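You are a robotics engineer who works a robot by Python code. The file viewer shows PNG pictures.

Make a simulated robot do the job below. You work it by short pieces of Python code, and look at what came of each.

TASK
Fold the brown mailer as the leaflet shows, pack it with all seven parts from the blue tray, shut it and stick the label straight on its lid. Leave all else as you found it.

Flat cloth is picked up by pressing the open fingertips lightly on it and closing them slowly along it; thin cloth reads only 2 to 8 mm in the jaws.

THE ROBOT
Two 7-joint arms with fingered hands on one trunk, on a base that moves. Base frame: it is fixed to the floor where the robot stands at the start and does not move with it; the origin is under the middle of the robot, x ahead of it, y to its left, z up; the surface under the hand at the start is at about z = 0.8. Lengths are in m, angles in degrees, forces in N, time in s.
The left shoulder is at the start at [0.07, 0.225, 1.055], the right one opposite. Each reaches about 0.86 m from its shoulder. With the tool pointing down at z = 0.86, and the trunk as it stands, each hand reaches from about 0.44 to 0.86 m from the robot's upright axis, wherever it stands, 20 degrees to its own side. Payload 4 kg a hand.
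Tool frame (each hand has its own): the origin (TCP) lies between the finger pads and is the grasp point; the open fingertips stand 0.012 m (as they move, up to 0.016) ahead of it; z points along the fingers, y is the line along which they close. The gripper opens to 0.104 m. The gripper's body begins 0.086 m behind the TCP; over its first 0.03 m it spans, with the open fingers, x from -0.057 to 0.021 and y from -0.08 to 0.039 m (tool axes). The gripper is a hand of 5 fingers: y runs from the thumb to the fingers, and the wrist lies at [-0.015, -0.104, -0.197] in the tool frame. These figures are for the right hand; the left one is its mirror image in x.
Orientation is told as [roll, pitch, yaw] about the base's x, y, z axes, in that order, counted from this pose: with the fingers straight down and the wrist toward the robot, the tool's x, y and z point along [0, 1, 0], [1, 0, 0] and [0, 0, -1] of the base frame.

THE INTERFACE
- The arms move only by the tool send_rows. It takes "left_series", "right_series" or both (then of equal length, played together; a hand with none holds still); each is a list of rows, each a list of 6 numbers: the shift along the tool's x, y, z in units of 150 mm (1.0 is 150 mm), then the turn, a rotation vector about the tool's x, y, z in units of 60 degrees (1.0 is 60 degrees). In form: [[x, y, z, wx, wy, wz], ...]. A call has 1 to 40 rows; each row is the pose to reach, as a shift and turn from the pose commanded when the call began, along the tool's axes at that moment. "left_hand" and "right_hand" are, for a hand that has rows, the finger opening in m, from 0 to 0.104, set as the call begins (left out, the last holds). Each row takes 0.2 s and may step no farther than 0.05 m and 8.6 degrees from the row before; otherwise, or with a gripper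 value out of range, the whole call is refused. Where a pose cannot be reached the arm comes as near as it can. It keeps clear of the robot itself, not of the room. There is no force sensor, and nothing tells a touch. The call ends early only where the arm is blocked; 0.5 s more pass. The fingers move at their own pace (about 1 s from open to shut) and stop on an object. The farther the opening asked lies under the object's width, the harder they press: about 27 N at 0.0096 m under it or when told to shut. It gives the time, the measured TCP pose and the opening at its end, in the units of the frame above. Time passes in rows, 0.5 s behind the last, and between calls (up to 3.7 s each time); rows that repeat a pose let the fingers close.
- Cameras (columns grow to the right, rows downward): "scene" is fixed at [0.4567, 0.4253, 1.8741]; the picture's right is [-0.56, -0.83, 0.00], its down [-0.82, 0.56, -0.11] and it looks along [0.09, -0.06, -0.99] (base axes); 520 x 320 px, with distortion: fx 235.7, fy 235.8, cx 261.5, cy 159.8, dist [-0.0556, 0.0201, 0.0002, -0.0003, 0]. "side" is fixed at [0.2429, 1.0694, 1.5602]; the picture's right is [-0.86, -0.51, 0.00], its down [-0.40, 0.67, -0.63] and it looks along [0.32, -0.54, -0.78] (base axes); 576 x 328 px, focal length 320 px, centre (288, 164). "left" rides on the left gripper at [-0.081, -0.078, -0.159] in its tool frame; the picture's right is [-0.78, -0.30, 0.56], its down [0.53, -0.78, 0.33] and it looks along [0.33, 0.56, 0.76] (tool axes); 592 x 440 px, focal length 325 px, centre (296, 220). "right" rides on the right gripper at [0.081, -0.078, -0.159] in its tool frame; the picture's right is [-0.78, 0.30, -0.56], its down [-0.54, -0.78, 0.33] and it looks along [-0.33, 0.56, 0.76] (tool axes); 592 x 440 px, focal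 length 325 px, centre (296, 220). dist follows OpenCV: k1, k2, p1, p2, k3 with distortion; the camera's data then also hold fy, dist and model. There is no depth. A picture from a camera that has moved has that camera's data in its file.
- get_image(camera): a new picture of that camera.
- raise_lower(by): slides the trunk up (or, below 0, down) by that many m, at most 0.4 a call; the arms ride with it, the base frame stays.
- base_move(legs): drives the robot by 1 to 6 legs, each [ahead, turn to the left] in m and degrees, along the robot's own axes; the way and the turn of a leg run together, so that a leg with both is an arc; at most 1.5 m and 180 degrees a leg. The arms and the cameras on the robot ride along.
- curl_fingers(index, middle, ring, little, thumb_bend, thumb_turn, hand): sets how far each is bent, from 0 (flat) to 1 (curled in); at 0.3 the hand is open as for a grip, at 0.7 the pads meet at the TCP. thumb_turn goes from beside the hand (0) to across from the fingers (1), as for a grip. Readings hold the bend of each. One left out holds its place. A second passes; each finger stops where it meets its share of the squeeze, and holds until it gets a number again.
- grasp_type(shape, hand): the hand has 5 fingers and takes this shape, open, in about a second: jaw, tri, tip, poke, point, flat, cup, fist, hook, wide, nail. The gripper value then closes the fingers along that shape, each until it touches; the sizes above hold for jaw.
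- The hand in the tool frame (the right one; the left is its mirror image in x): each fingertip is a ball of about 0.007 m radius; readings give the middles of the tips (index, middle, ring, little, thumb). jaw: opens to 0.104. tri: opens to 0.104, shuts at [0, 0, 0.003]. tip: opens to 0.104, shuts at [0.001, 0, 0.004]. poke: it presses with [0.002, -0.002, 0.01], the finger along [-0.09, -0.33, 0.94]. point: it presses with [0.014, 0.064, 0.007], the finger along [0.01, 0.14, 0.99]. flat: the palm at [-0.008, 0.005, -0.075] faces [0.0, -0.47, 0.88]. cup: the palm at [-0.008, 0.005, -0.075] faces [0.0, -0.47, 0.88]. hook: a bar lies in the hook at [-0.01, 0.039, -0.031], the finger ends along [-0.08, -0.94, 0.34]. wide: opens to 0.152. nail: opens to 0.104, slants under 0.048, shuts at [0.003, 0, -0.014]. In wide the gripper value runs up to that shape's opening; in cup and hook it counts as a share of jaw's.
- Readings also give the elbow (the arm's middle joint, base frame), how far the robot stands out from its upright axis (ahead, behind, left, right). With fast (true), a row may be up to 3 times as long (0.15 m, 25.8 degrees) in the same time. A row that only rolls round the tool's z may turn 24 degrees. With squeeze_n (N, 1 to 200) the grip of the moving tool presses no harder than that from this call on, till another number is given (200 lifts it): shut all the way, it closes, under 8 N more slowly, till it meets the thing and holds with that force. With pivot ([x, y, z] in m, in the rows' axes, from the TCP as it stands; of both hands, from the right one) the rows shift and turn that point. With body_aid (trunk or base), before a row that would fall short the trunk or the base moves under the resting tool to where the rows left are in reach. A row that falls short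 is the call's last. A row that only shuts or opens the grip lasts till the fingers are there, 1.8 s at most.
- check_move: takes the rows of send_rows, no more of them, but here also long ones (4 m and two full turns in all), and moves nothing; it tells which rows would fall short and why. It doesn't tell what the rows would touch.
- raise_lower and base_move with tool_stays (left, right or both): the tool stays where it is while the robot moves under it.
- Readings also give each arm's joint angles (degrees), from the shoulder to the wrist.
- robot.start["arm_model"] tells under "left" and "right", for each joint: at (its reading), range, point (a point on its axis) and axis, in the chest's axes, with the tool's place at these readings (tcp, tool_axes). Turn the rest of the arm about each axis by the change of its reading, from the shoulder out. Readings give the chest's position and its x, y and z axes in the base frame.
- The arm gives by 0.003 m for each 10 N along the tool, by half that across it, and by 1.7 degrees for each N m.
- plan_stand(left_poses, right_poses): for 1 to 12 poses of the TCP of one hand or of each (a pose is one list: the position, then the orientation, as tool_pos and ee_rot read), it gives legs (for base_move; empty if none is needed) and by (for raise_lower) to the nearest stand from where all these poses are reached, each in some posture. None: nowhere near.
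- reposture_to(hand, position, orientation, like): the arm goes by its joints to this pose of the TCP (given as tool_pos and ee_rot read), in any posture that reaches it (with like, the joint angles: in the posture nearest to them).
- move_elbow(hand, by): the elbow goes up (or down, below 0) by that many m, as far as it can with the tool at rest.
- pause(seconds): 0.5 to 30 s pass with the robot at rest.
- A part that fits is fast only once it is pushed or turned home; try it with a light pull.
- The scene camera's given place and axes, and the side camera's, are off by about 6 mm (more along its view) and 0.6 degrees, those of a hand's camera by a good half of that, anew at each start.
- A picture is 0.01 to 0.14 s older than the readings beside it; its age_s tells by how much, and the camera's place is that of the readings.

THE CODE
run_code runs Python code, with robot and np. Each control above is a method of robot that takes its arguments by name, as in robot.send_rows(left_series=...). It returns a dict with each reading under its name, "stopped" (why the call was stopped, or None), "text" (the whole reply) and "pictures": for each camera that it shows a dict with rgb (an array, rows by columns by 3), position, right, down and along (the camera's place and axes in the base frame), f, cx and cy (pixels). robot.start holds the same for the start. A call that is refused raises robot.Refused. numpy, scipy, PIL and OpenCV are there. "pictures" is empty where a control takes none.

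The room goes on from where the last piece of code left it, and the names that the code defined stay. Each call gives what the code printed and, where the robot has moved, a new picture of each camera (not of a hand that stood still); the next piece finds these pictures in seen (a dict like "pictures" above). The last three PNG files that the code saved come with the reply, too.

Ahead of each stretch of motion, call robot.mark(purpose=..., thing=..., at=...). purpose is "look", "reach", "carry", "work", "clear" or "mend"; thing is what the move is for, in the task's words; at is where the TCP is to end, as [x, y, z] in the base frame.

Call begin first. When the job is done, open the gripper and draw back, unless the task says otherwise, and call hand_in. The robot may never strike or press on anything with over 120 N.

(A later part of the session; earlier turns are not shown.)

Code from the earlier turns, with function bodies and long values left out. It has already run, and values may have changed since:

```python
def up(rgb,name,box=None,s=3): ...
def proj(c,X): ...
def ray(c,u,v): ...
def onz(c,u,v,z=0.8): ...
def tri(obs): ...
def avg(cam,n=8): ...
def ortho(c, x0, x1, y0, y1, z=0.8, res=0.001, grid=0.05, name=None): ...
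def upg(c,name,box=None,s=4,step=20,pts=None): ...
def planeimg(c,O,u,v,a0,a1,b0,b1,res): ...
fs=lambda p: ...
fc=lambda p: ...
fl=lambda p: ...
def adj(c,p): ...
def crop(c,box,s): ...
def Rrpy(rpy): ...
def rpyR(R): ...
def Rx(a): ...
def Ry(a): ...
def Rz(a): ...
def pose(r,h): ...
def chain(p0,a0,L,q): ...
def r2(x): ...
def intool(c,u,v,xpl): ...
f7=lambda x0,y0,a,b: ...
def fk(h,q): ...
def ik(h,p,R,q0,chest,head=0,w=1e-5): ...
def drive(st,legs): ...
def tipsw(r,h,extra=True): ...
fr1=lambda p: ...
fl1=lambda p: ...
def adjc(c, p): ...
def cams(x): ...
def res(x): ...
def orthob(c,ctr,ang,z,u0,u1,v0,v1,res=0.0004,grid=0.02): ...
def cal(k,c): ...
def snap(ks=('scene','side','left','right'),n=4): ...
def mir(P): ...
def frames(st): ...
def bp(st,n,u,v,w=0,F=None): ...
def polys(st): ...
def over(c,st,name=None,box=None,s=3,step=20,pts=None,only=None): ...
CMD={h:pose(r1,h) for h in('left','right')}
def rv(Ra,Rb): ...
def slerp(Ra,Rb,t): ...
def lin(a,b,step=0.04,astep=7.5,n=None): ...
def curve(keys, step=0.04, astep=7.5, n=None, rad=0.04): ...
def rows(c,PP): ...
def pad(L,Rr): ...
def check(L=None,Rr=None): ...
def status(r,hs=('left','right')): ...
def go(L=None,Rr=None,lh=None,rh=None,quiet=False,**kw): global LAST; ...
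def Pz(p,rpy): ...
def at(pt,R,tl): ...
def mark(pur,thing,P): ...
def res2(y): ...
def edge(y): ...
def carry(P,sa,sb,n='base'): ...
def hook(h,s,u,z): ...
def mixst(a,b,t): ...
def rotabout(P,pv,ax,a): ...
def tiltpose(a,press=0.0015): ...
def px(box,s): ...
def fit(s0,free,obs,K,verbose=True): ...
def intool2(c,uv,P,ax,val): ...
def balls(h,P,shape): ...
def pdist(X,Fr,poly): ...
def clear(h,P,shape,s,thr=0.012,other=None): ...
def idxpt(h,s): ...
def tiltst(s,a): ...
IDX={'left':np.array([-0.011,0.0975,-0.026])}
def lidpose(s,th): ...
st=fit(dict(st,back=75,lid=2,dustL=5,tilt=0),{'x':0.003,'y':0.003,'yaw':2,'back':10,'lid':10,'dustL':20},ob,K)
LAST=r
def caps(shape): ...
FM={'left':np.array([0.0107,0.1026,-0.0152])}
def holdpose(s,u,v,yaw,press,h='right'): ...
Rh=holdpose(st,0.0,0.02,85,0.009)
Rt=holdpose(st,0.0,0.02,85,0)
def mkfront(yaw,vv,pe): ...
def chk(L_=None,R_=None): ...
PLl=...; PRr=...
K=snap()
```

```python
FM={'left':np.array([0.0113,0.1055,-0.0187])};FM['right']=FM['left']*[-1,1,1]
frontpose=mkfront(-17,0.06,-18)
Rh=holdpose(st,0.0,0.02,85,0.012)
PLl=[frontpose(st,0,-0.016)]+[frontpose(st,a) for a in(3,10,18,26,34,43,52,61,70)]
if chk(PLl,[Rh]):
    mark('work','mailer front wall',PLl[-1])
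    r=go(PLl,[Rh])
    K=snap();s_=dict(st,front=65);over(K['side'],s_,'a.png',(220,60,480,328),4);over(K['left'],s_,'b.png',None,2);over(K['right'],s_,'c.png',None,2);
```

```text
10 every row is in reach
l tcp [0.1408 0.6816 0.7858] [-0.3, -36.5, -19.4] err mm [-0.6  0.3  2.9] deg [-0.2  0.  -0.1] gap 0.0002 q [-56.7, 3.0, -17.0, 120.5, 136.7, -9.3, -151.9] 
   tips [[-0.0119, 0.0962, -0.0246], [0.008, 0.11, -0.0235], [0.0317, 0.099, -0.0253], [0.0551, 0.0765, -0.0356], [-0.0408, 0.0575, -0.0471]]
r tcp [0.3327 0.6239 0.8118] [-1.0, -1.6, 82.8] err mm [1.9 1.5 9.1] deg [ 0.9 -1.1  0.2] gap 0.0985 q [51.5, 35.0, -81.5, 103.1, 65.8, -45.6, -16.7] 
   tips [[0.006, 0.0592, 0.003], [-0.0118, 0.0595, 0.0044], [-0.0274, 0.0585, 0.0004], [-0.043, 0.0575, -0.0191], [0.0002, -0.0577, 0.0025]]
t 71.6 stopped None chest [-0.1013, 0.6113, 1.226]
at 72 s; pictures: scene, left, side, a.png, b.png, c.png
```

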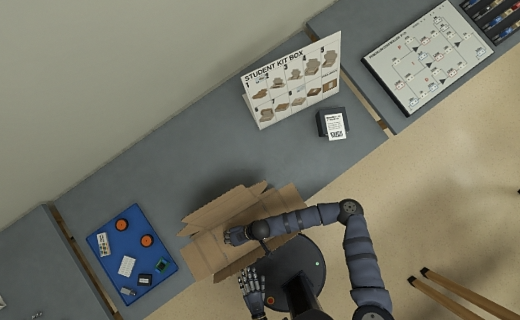

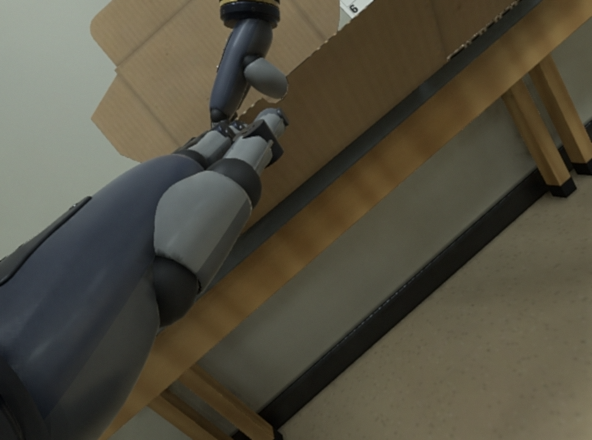

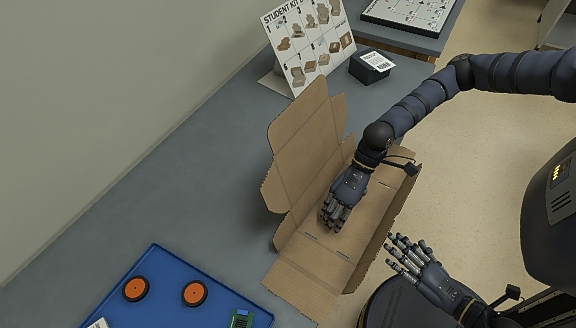

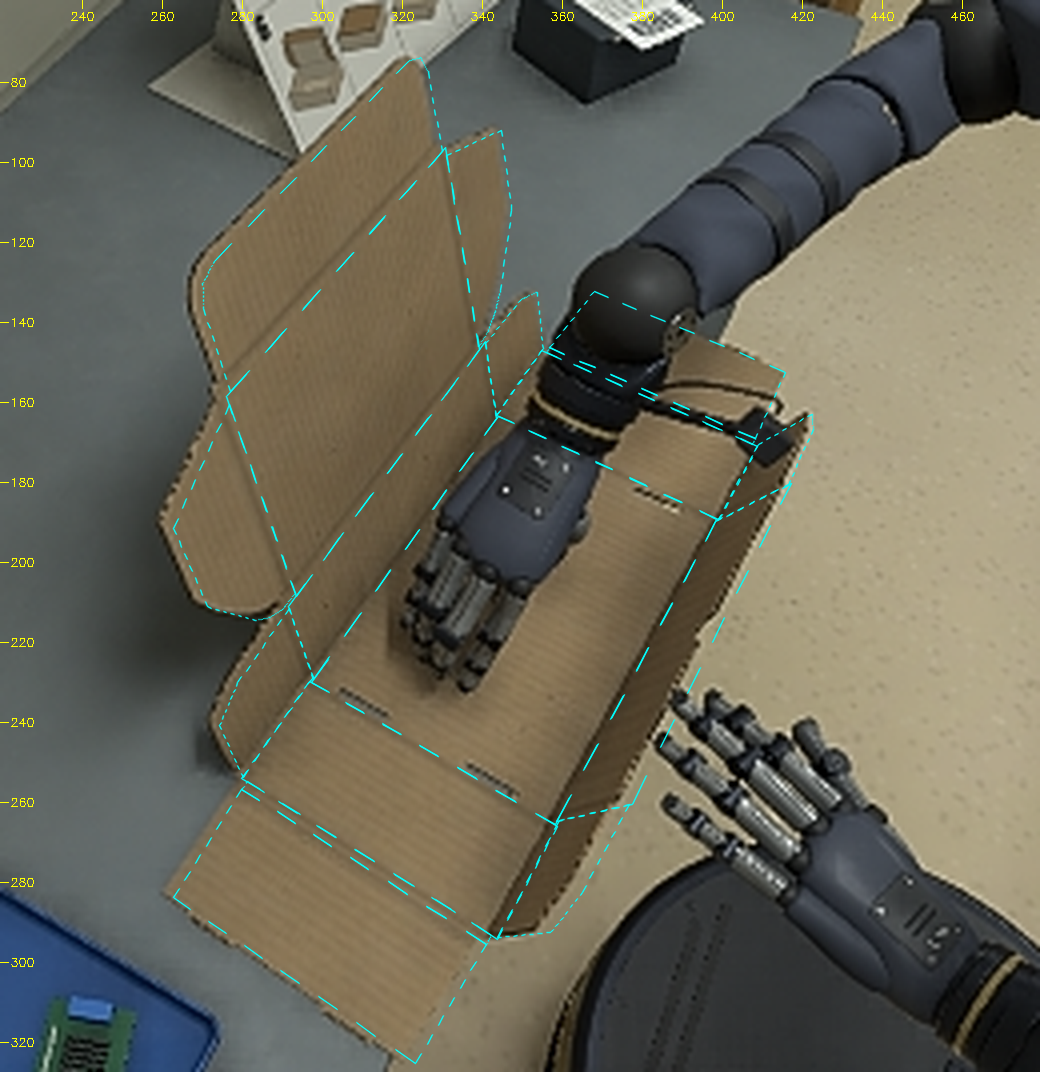

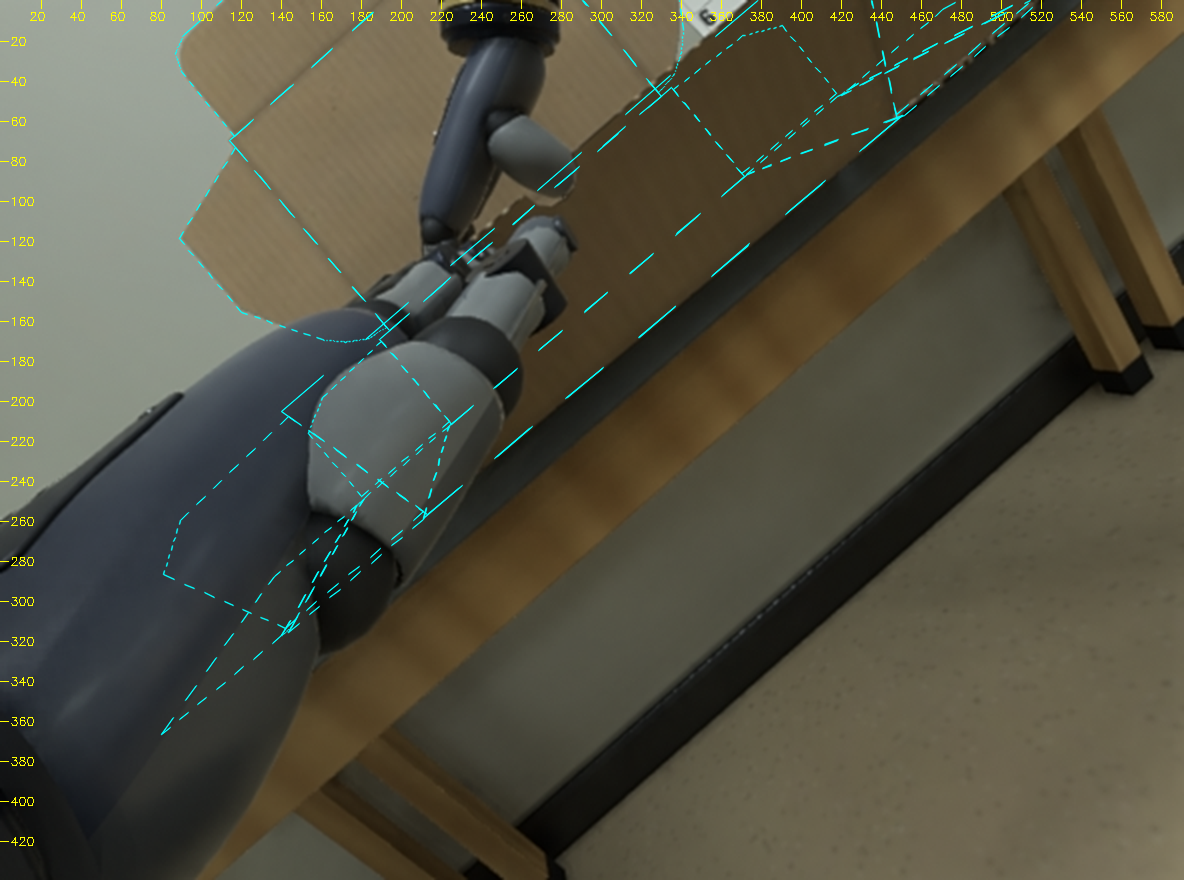

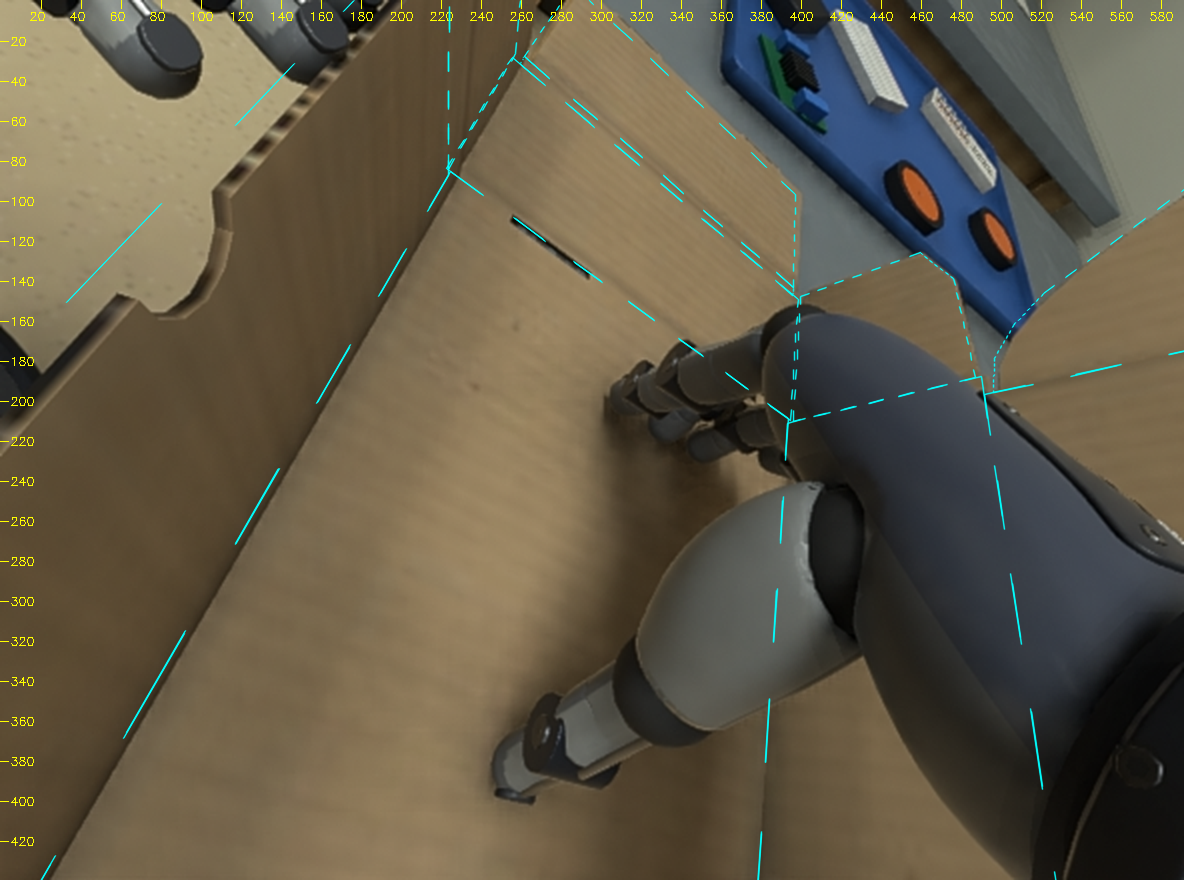

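```python
st=dict(st,x=st['x']+0.003,yaw=st['yaw']-0.3)
def inframe(s,n,X): Fr=frames(s)[n];return ((np.array(X)-Fr[1])@Fr[0]).round(4)
print(inframe(dict(st,front=72),'front',tipsw(LAST,'left',False)))
def frontpose(s,th,w=-0.0105):
    rr=np.interp(th,[70,90,150],[0.060,0.056,0.057]);pit=np.interp(th,[0,45,90,140],[-47,-42,-32,-18])
    return at(bp(dict(s,front=th),'front',-0.0865-rr,0.06,w),Rrpy([0,pit,s['yaw']-17]),FM['left'])
PLl=[frontpose(st,a) for a in(77,85,94,103,112,121,129,135,139)]
if chk(PLl):
    mark('work','mailer front wall',PLl[-1])
    r=go(PLl,None)
    K=snap();s_=dict(st,front=135);over(K['side'],s_,'a.png',(220,60,480,328),4);over(K['left'],s_,'b.png',None,2);over(K['right'],s_,'c.png',None,2);
```

```text
[[-0.1578  0.0406 -0.0321]
 [-0.1594  0.0563 -0.0137]
 [-0.1553  0.0819 -0.0178]
 [-0.1554  0.1112 -0.035 ]
 [-0.1689  0.0258 -0.082 ]]
9 every row is in reach
l tcp [0.1913 0.6831 0.8068] [-0.2, -19.9, -20.4] err mm [-1.5 -2.9  7.4] deg [-0.7 -1.5 -0.7] gap 0.0002 q [-27.2, 28.8, -42.2, 132.7, 149.1, 44.5, -141.1] 
   tips [[-0.0119, 0.0962, -0.0246], [0.0122, 0.1079, -0.0227], [0.0332, 0.0988, -0.0254], [0.0551, 0.0765, -0.0356], [-0.0408, 0.0575, -0.0471]]
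r tcp [0.3329 0.6245 0.8115] [-1.0, -1.5, 82.7] err mm [2.1 2.1 8.8] deg [ 0.8 -1.1  0.1] gap 0.0958 q [51.7, 34.9, -81.5, 103.1, 65.8, -45.9, -16.4] 
   tips [[0.006, 0.0592, 0.003], [-0.0106, 0.0601, 0.0036], [-0.0274, 0.0585, 0.0004], [-0.043, 0.0575, -0.0191], [0.0004, -0.0586, 0.0018]]
t 73.9 stopped None chest [-0.1012, 0.6109, 1.2254]
at 74 s; pictures: scene, left, side, a.png, b.png, c.png
```

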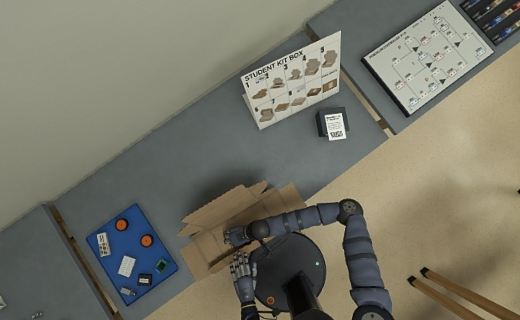

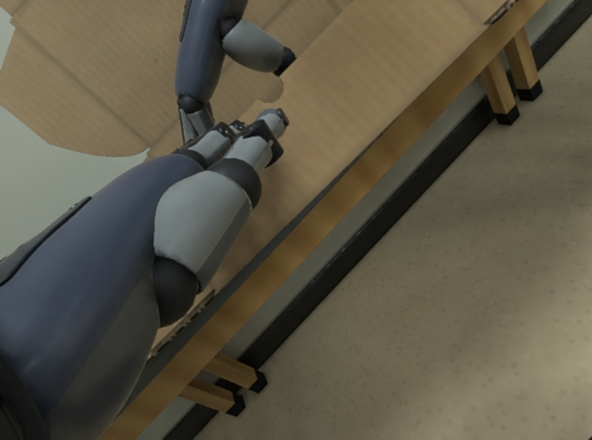

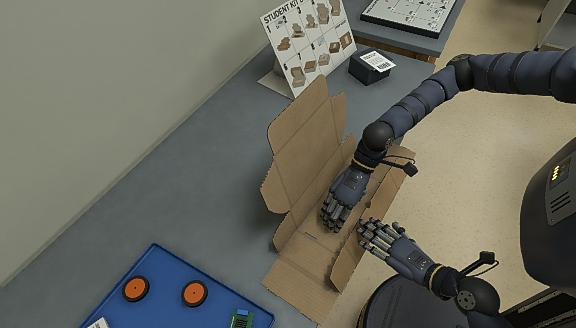

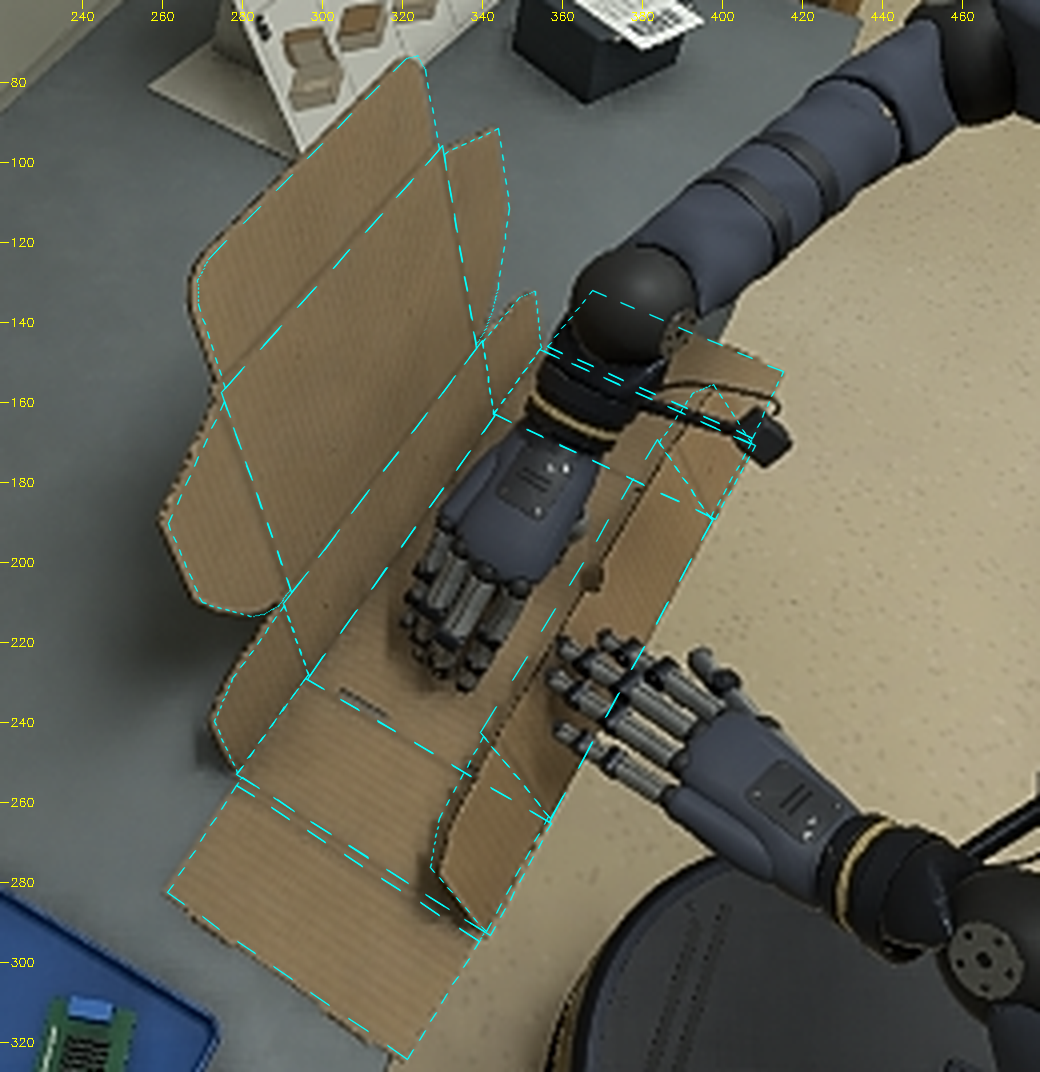

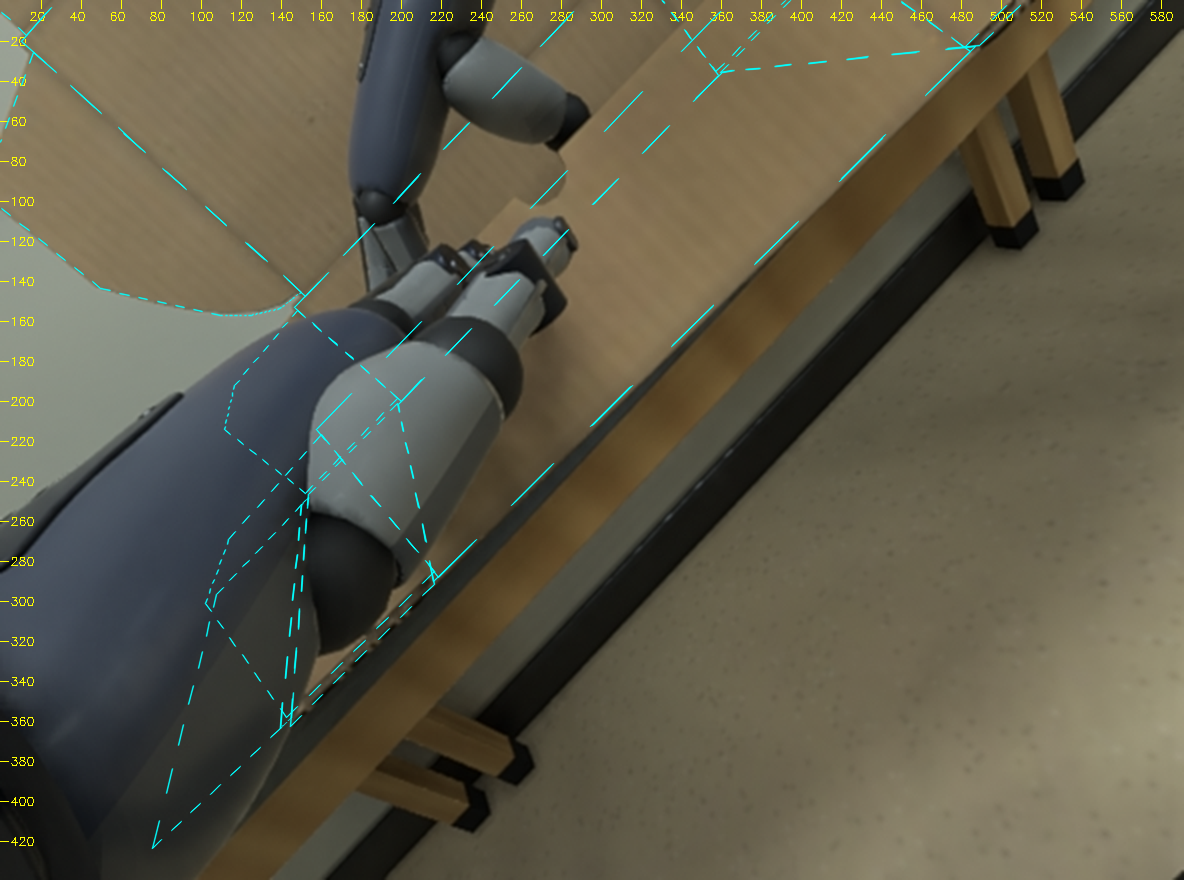

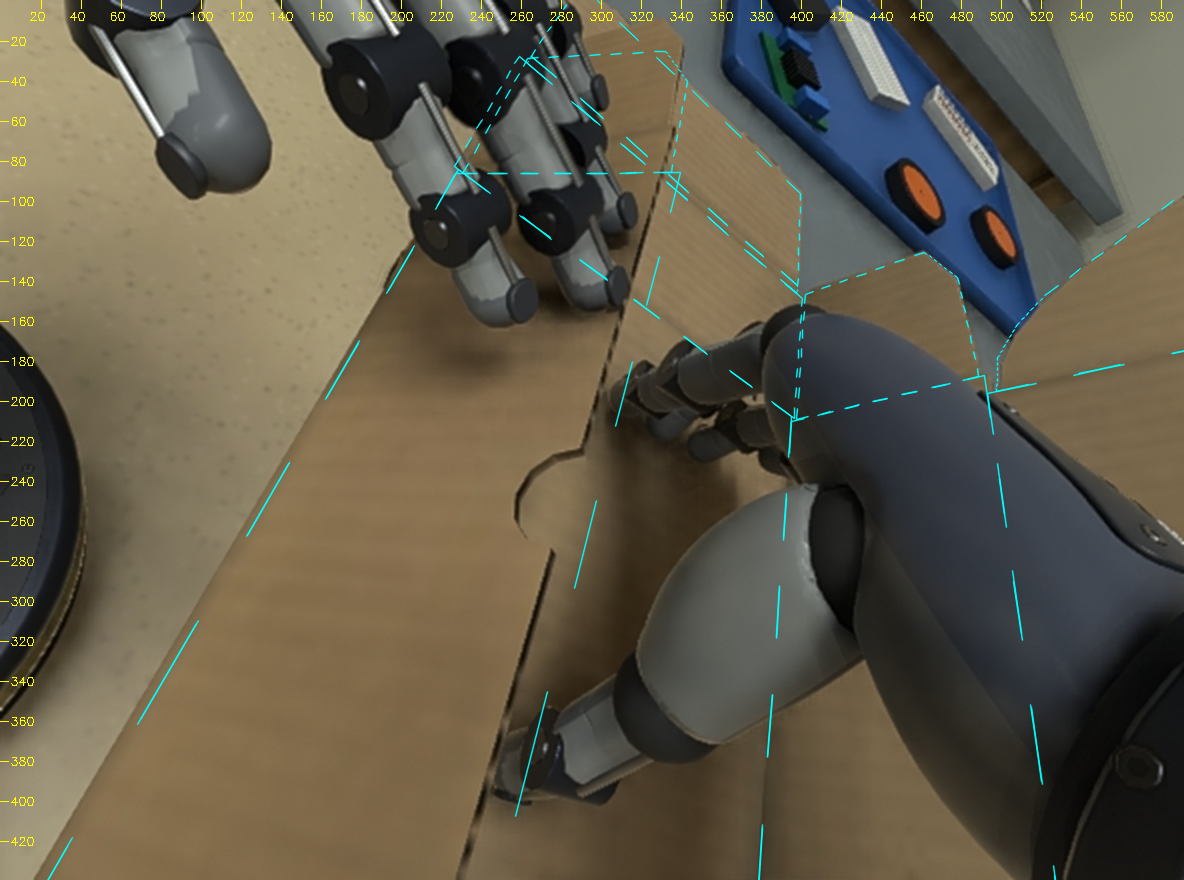

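```python
h2=px((0,0),2)
def fitfront(K,a,b,s,guess): return fit(dict(s,front=guess),{'front':20},[('right','front',-0.164,0.0095,h2(*a)),('right','front',-0.164,-0.0095,h2(*b))],K)
fitfront(K,(586,450),(553,551),st,127)
PLl=[frontpose(st,a) for a in(144,148)]
mark('work','mailer front wall',PLl[-1])
r=go(PLl,None,quiet=True);status(r,['left'])
Ka=snap(('right',));over(Ka['right'],dict(st,front=135),'a.png',None,2)
PLl=[frontpose(st,a) for a in(141,130,118,106,94,83,74)]
mark('clear','mailer front wall',PLl[-1])
r=go(PLl,None)
K=snap();s_=dict(st,front=90);over(K['side'],s_,'b.png',(220,60,480,328),4);over(K['right'],s_,'c.png',None,2);
```

```text
{'front': 123.7} res [3.9 0.3]
l tcp [0.2001 0.6839 0.801 ] [-0.3, -19.5, -20.1] err mm [ 0.8 -1.9  7.3] deg [-0.8 -1.3 -0.4] gap 0.0002 q [-25.6, 28.5, -42.2, 131.3, 150.1, 44.6, -141.0] 
   tips [[-0.0119, 0.0962, -0.0246], [0.0104, 0.1029, -0.0175], [0.0332, 0.0988, -0.0254], [0.0551, 0.0765, -0.0356], [-0.0408, 0.0575, -0.0471]]
t 75.1 stopped None chest [-0.1015, 0.6109, 1.2254]
l tcp [0.1498 0.6822 0.7846] [0.0, -35.6, -19.7] err mm [ 1.1 -0.3  2.1] deg [-0.  -0.   0.1] gap 0.0002 q [-57.3, -5.2, -11.7, 121.0, 101.3, -15.6, -120.5] 
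   tips [[-0.0119, 0.0962, -0.0246], [0.0111, 0.1061, -0.0194], [0.032, 0.0994, -0.025], [0.0551, 0.0765, -0.0356], [-0.0408, 0.0575, -0.0471]]
r tcp [0.3321 0.6247 0.8131] [-0.8, -1.5, 82.9] err mm [ 1.3  2.3 10.4] deg [ 0.8 -0.9  0.4] gap 0.0937 q [51.7, 34.8, -81.6, 103.0, 65.9, -45.9, -16.6] 
   tips [[0.006, 0.0592, 0.003], [-0.0115, 0.0579, 0.0043], [-0.0274, 0.0585, 0.0004], [-0.043, 0.0575, -0.0191], [0.0002, -0.0575, 0.0004]]
t 77.1 stopped None chest [-0.0995, 0.6113, 1.2261]
at 77 s; pictures: scene, left, side, a.png, b.png, c.png
```

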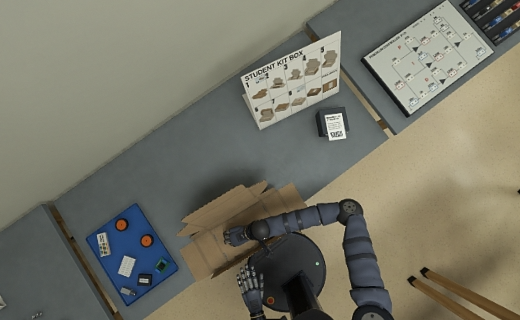

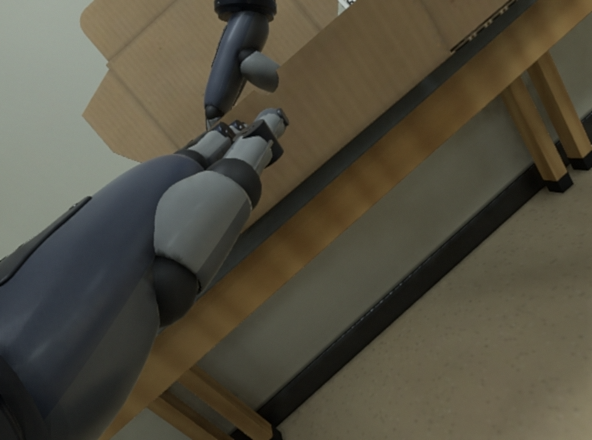

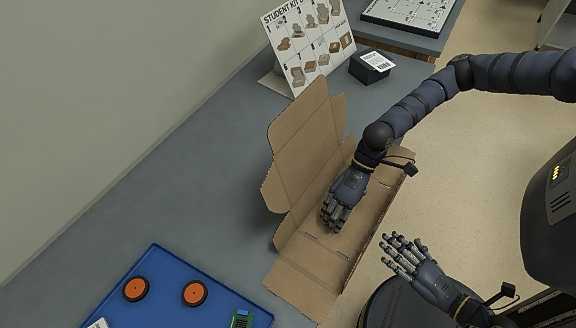

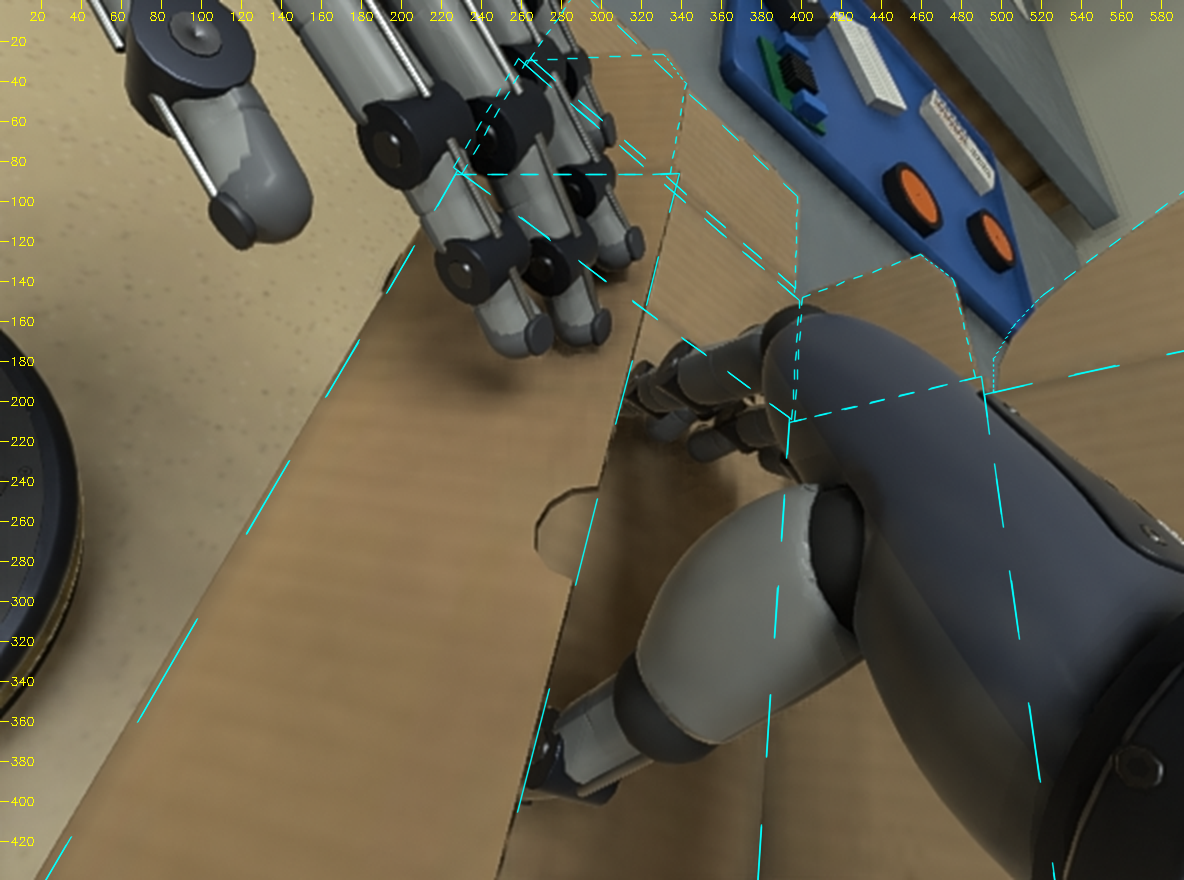

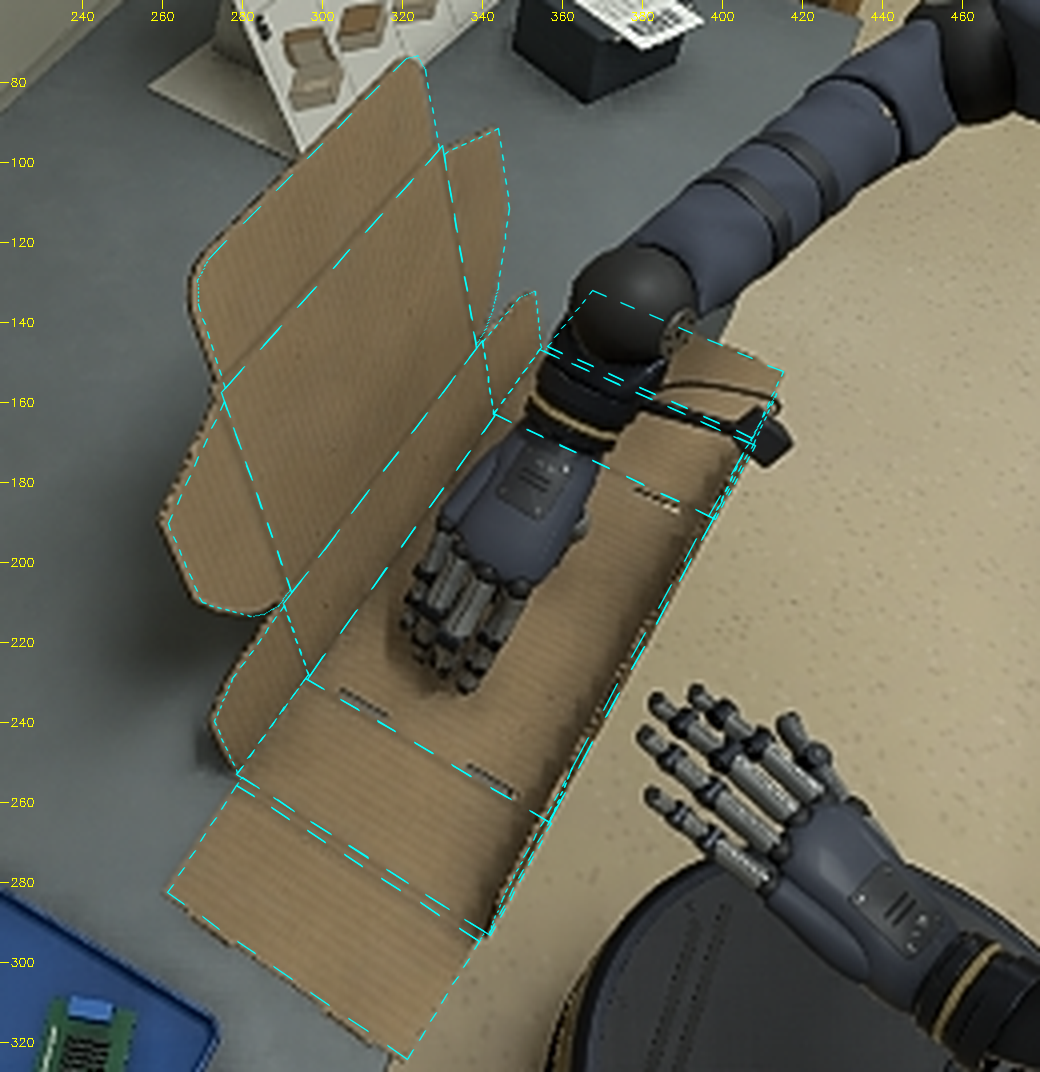

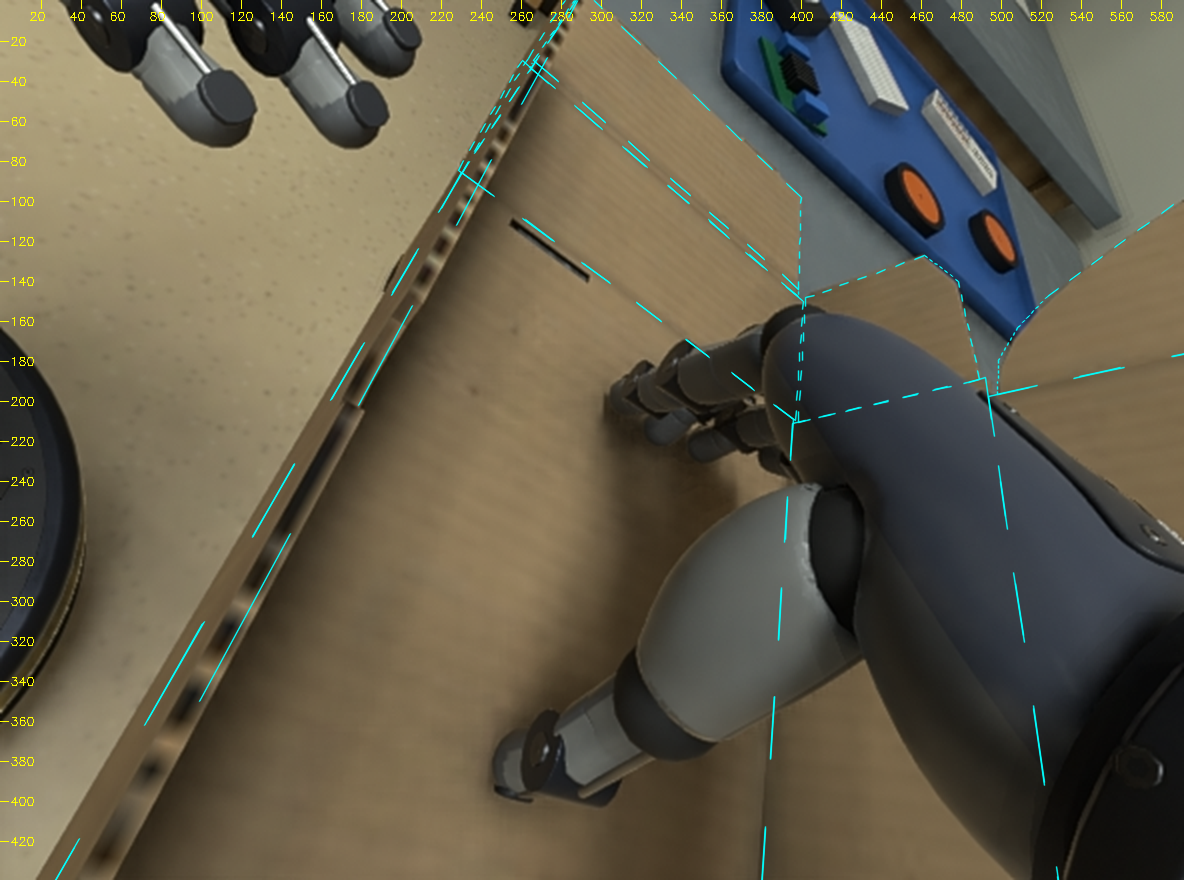

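```python
st=dict(st,front=90.5,x=st['x']+0.0005,back=74.5)
Rh=holdpose(st,0.0,-0.045,85,0.010);Rt=holdpose(st,0.0,-0.045,85,0)
def earpose(h,which,s,a,w=-0.0105,rr=0.062):
    sg=1 if h=='left' else -1;n=('ef' if which=='f' else 'eb')+('L' if sg>0 else 'R')
    if which=='f':
        yaw=np.interp(a,[0,45,90,145],[-40,-60,-82,-100]);pit=np.interp(a,[0,45,90,145],[-8,4,10,14]);u=-0.0865-0.042
    else:
        yaw=np.interp(a,[0,45,90,145],[-100,-95,-80,-62]);pit=np.interp(a,[0,45,90,145],[8,10,16,26]);u=0.0865+0.038
    return at(bp(dict(s,**{n:a}),n,u,sg*(0.13+rr),w),Rrpy([0,pit,s['yaw']+sg*yaw]),IDX[h])
for a in(0,30,60,90,120,145):
    print('f',a,clear('left',earpose('left','f',st,a),'idx',dict(st,efL=a),0.015,other=('right',Rt,0.104)))
for a in(0,30,60,90,120,145):
    print('b',a,clear('left',earpose('left','b',st,a),'idx',dict(st,efL=93,ebL=a),0.015,other=('right',Rt,0.104)))
print(clear('right',Rt,0.104,dict(st,efL=140,ebL=140),0.02))
c=CMD['left'];E0=earpose('left','f',st,0,-0.022)
keys=[c,at([0.195,0.72,0.868],Rrpy([0,-30,-34]),FM['left']),E0]
PLl=curve(keys,step=0.03,rad=0.04)
c=CMD['right'];PRr=curve([c,(c[0]+[0,0,0.022],c[1]),(Rt[0]+[0,0,0.012],Rt[1]),Rt],n=len(PLl)-1,rad=0.008)+[Rh]
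for a in PLl: print(clear('left',a,'idx',st,0.015),end=' ; ')
chk(PLl+[earpose('left','f',st,a) for a in range(0,146,12)],PRr)
```

```text
f 0 index-efL- 2
f 30 index-efL- 2
f 60 index-efL- 2
f 90 index-efL- 2
f 120 index-efL- 2
f 145 index-efL- 1
b 0 index-ebL- -1
b 30 index-ebL- 1
b 60 index-ebL- 2
b 90 index-ebL- 2
b 120 index-ebL- 2
b 145 index-ebL- 2
index-base+ 0, middle-base+ -1, ring-base+ 3, thumb-base+ -1, thumb-outR+ 20, thumb-TABLE 1
 ;  ;  ;  ;  ;  ; index-efL- 14 ; 20 every row is in reach
at 79 s; pictures: scene, side
```

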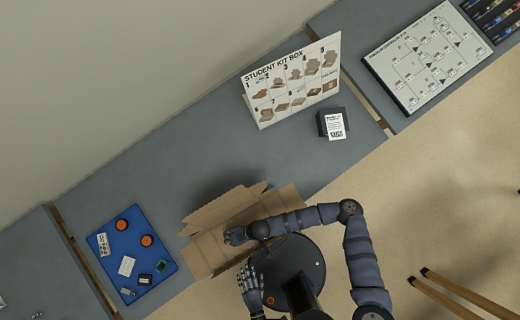

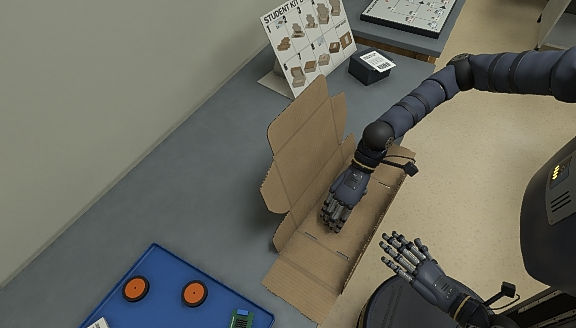

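```python
mark('reach','mailer front left ear',E0)
r=robot.curl_fingers(index=0.0,middle=1.0,ring=1.0,little=1.0,thumb_bend=1.0,thumb_turn=0.87,hand='left');print(r['left_bend'],r['left_fingertips'])
r=go(PLl,PRr)
PLl=[earpose('left','f',st,a) for a in(0,10,22,35,48,61,74,87,100,112,124,133,139)]
mark('work','mailer front left ear',PLl[-1])
r=go(PLl,None,quiet=True);status(r,['left'])
Ka=snap(('right','side'));over(Ka['right'],dict(st,efL=135),'a.png',None,2)
PLl=[earpose('left','f',st,a,w) for a,w in((128,-0.0105),(114,-0.0105),(100,-0.0115),(88,-0.015),(82,-0.02))]
mark('clear','mailer front left ear',PLl[-1])
r=go(PLl,None,quiet=True)
K=snap();s_=dict(st,efL=92);over(K['left'],s_,'b.png',None,2);over(K['right'],s_,'c.png',None,2);
```

```text
[0.0, 0.34, 0.34, 0.45, 1.0, 0.24] [[-0.0119, 0.0962, -0.0246], [0.0105, 0.0522, 0.0096], [0.0331, 0.0506, 0.0051], [0.06, 0.0386, -0.0137], [-0.0369, 0.0401, -0.046]]
l tcp [0.1739 0.8731 0.8109] [0.0, -7.9, -43.0] err mm [-0.   2.6  3. ] deg [ 0.1  0.1 -0.2] gap 0.0476 q [-41.9, 33.7, 12.7, 131.7, 61.7, -53.1, -42.1] 
   tips [[-0.0119, 0.0962, -0.0246], [0.0102, -0.021, -0.0313], [0.0231, -0.0235, -0.0253], [0.0382, -0.0225, -0.0439], [-0.0292, 0.037, -0.0378]]
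r tcp [0.3325 0.5579 0.8117] [-0.9, -1.8, 82.7] err mm [1.3 0.5 7. ] deg [ 1.1 -1.   0.4] gap 0.0972 q [50.2, 45.4, -80.0, 106.5, 73.6, -43.5, -26.2] 
   tips [[0.006, 0.0592, 0.003], [-0.0113, 0.0579, 0.0038], [-0.0274, 0.0585, 0.0004], [-0.043, 0.0575, -0.0191], [-0.0016, -0.0598, 0.0005]]
t 82.6 stopped None chest [-0.1003, 0.6122, 1.2246]
l tcp [0.3317 0.7909 0.8461] [-0.1, 13.4, -101.1] err mm [ 1.7 -0.3  1.9] deg [-0.1  0.1 -0.3] gap 0.0507 q [29.8, 31.4, -36.1, 102.8, 64.9, -96.2, -60.2] 
   tips [[-0.0196, 0.1014, -0.0323], [0.01, -0.0078, -0.0573], [0.0245, -0.0102, -0.0616], [0.0388, -0.0117, -0.067], [-0.0172, 0.0359, -0.0344]]
t 85.7 stopped None chest [-0.0996, 0.6119, 1.2276]
at 88 s; pictures: scene, right, left, side, a.png, b.png, c.png
```

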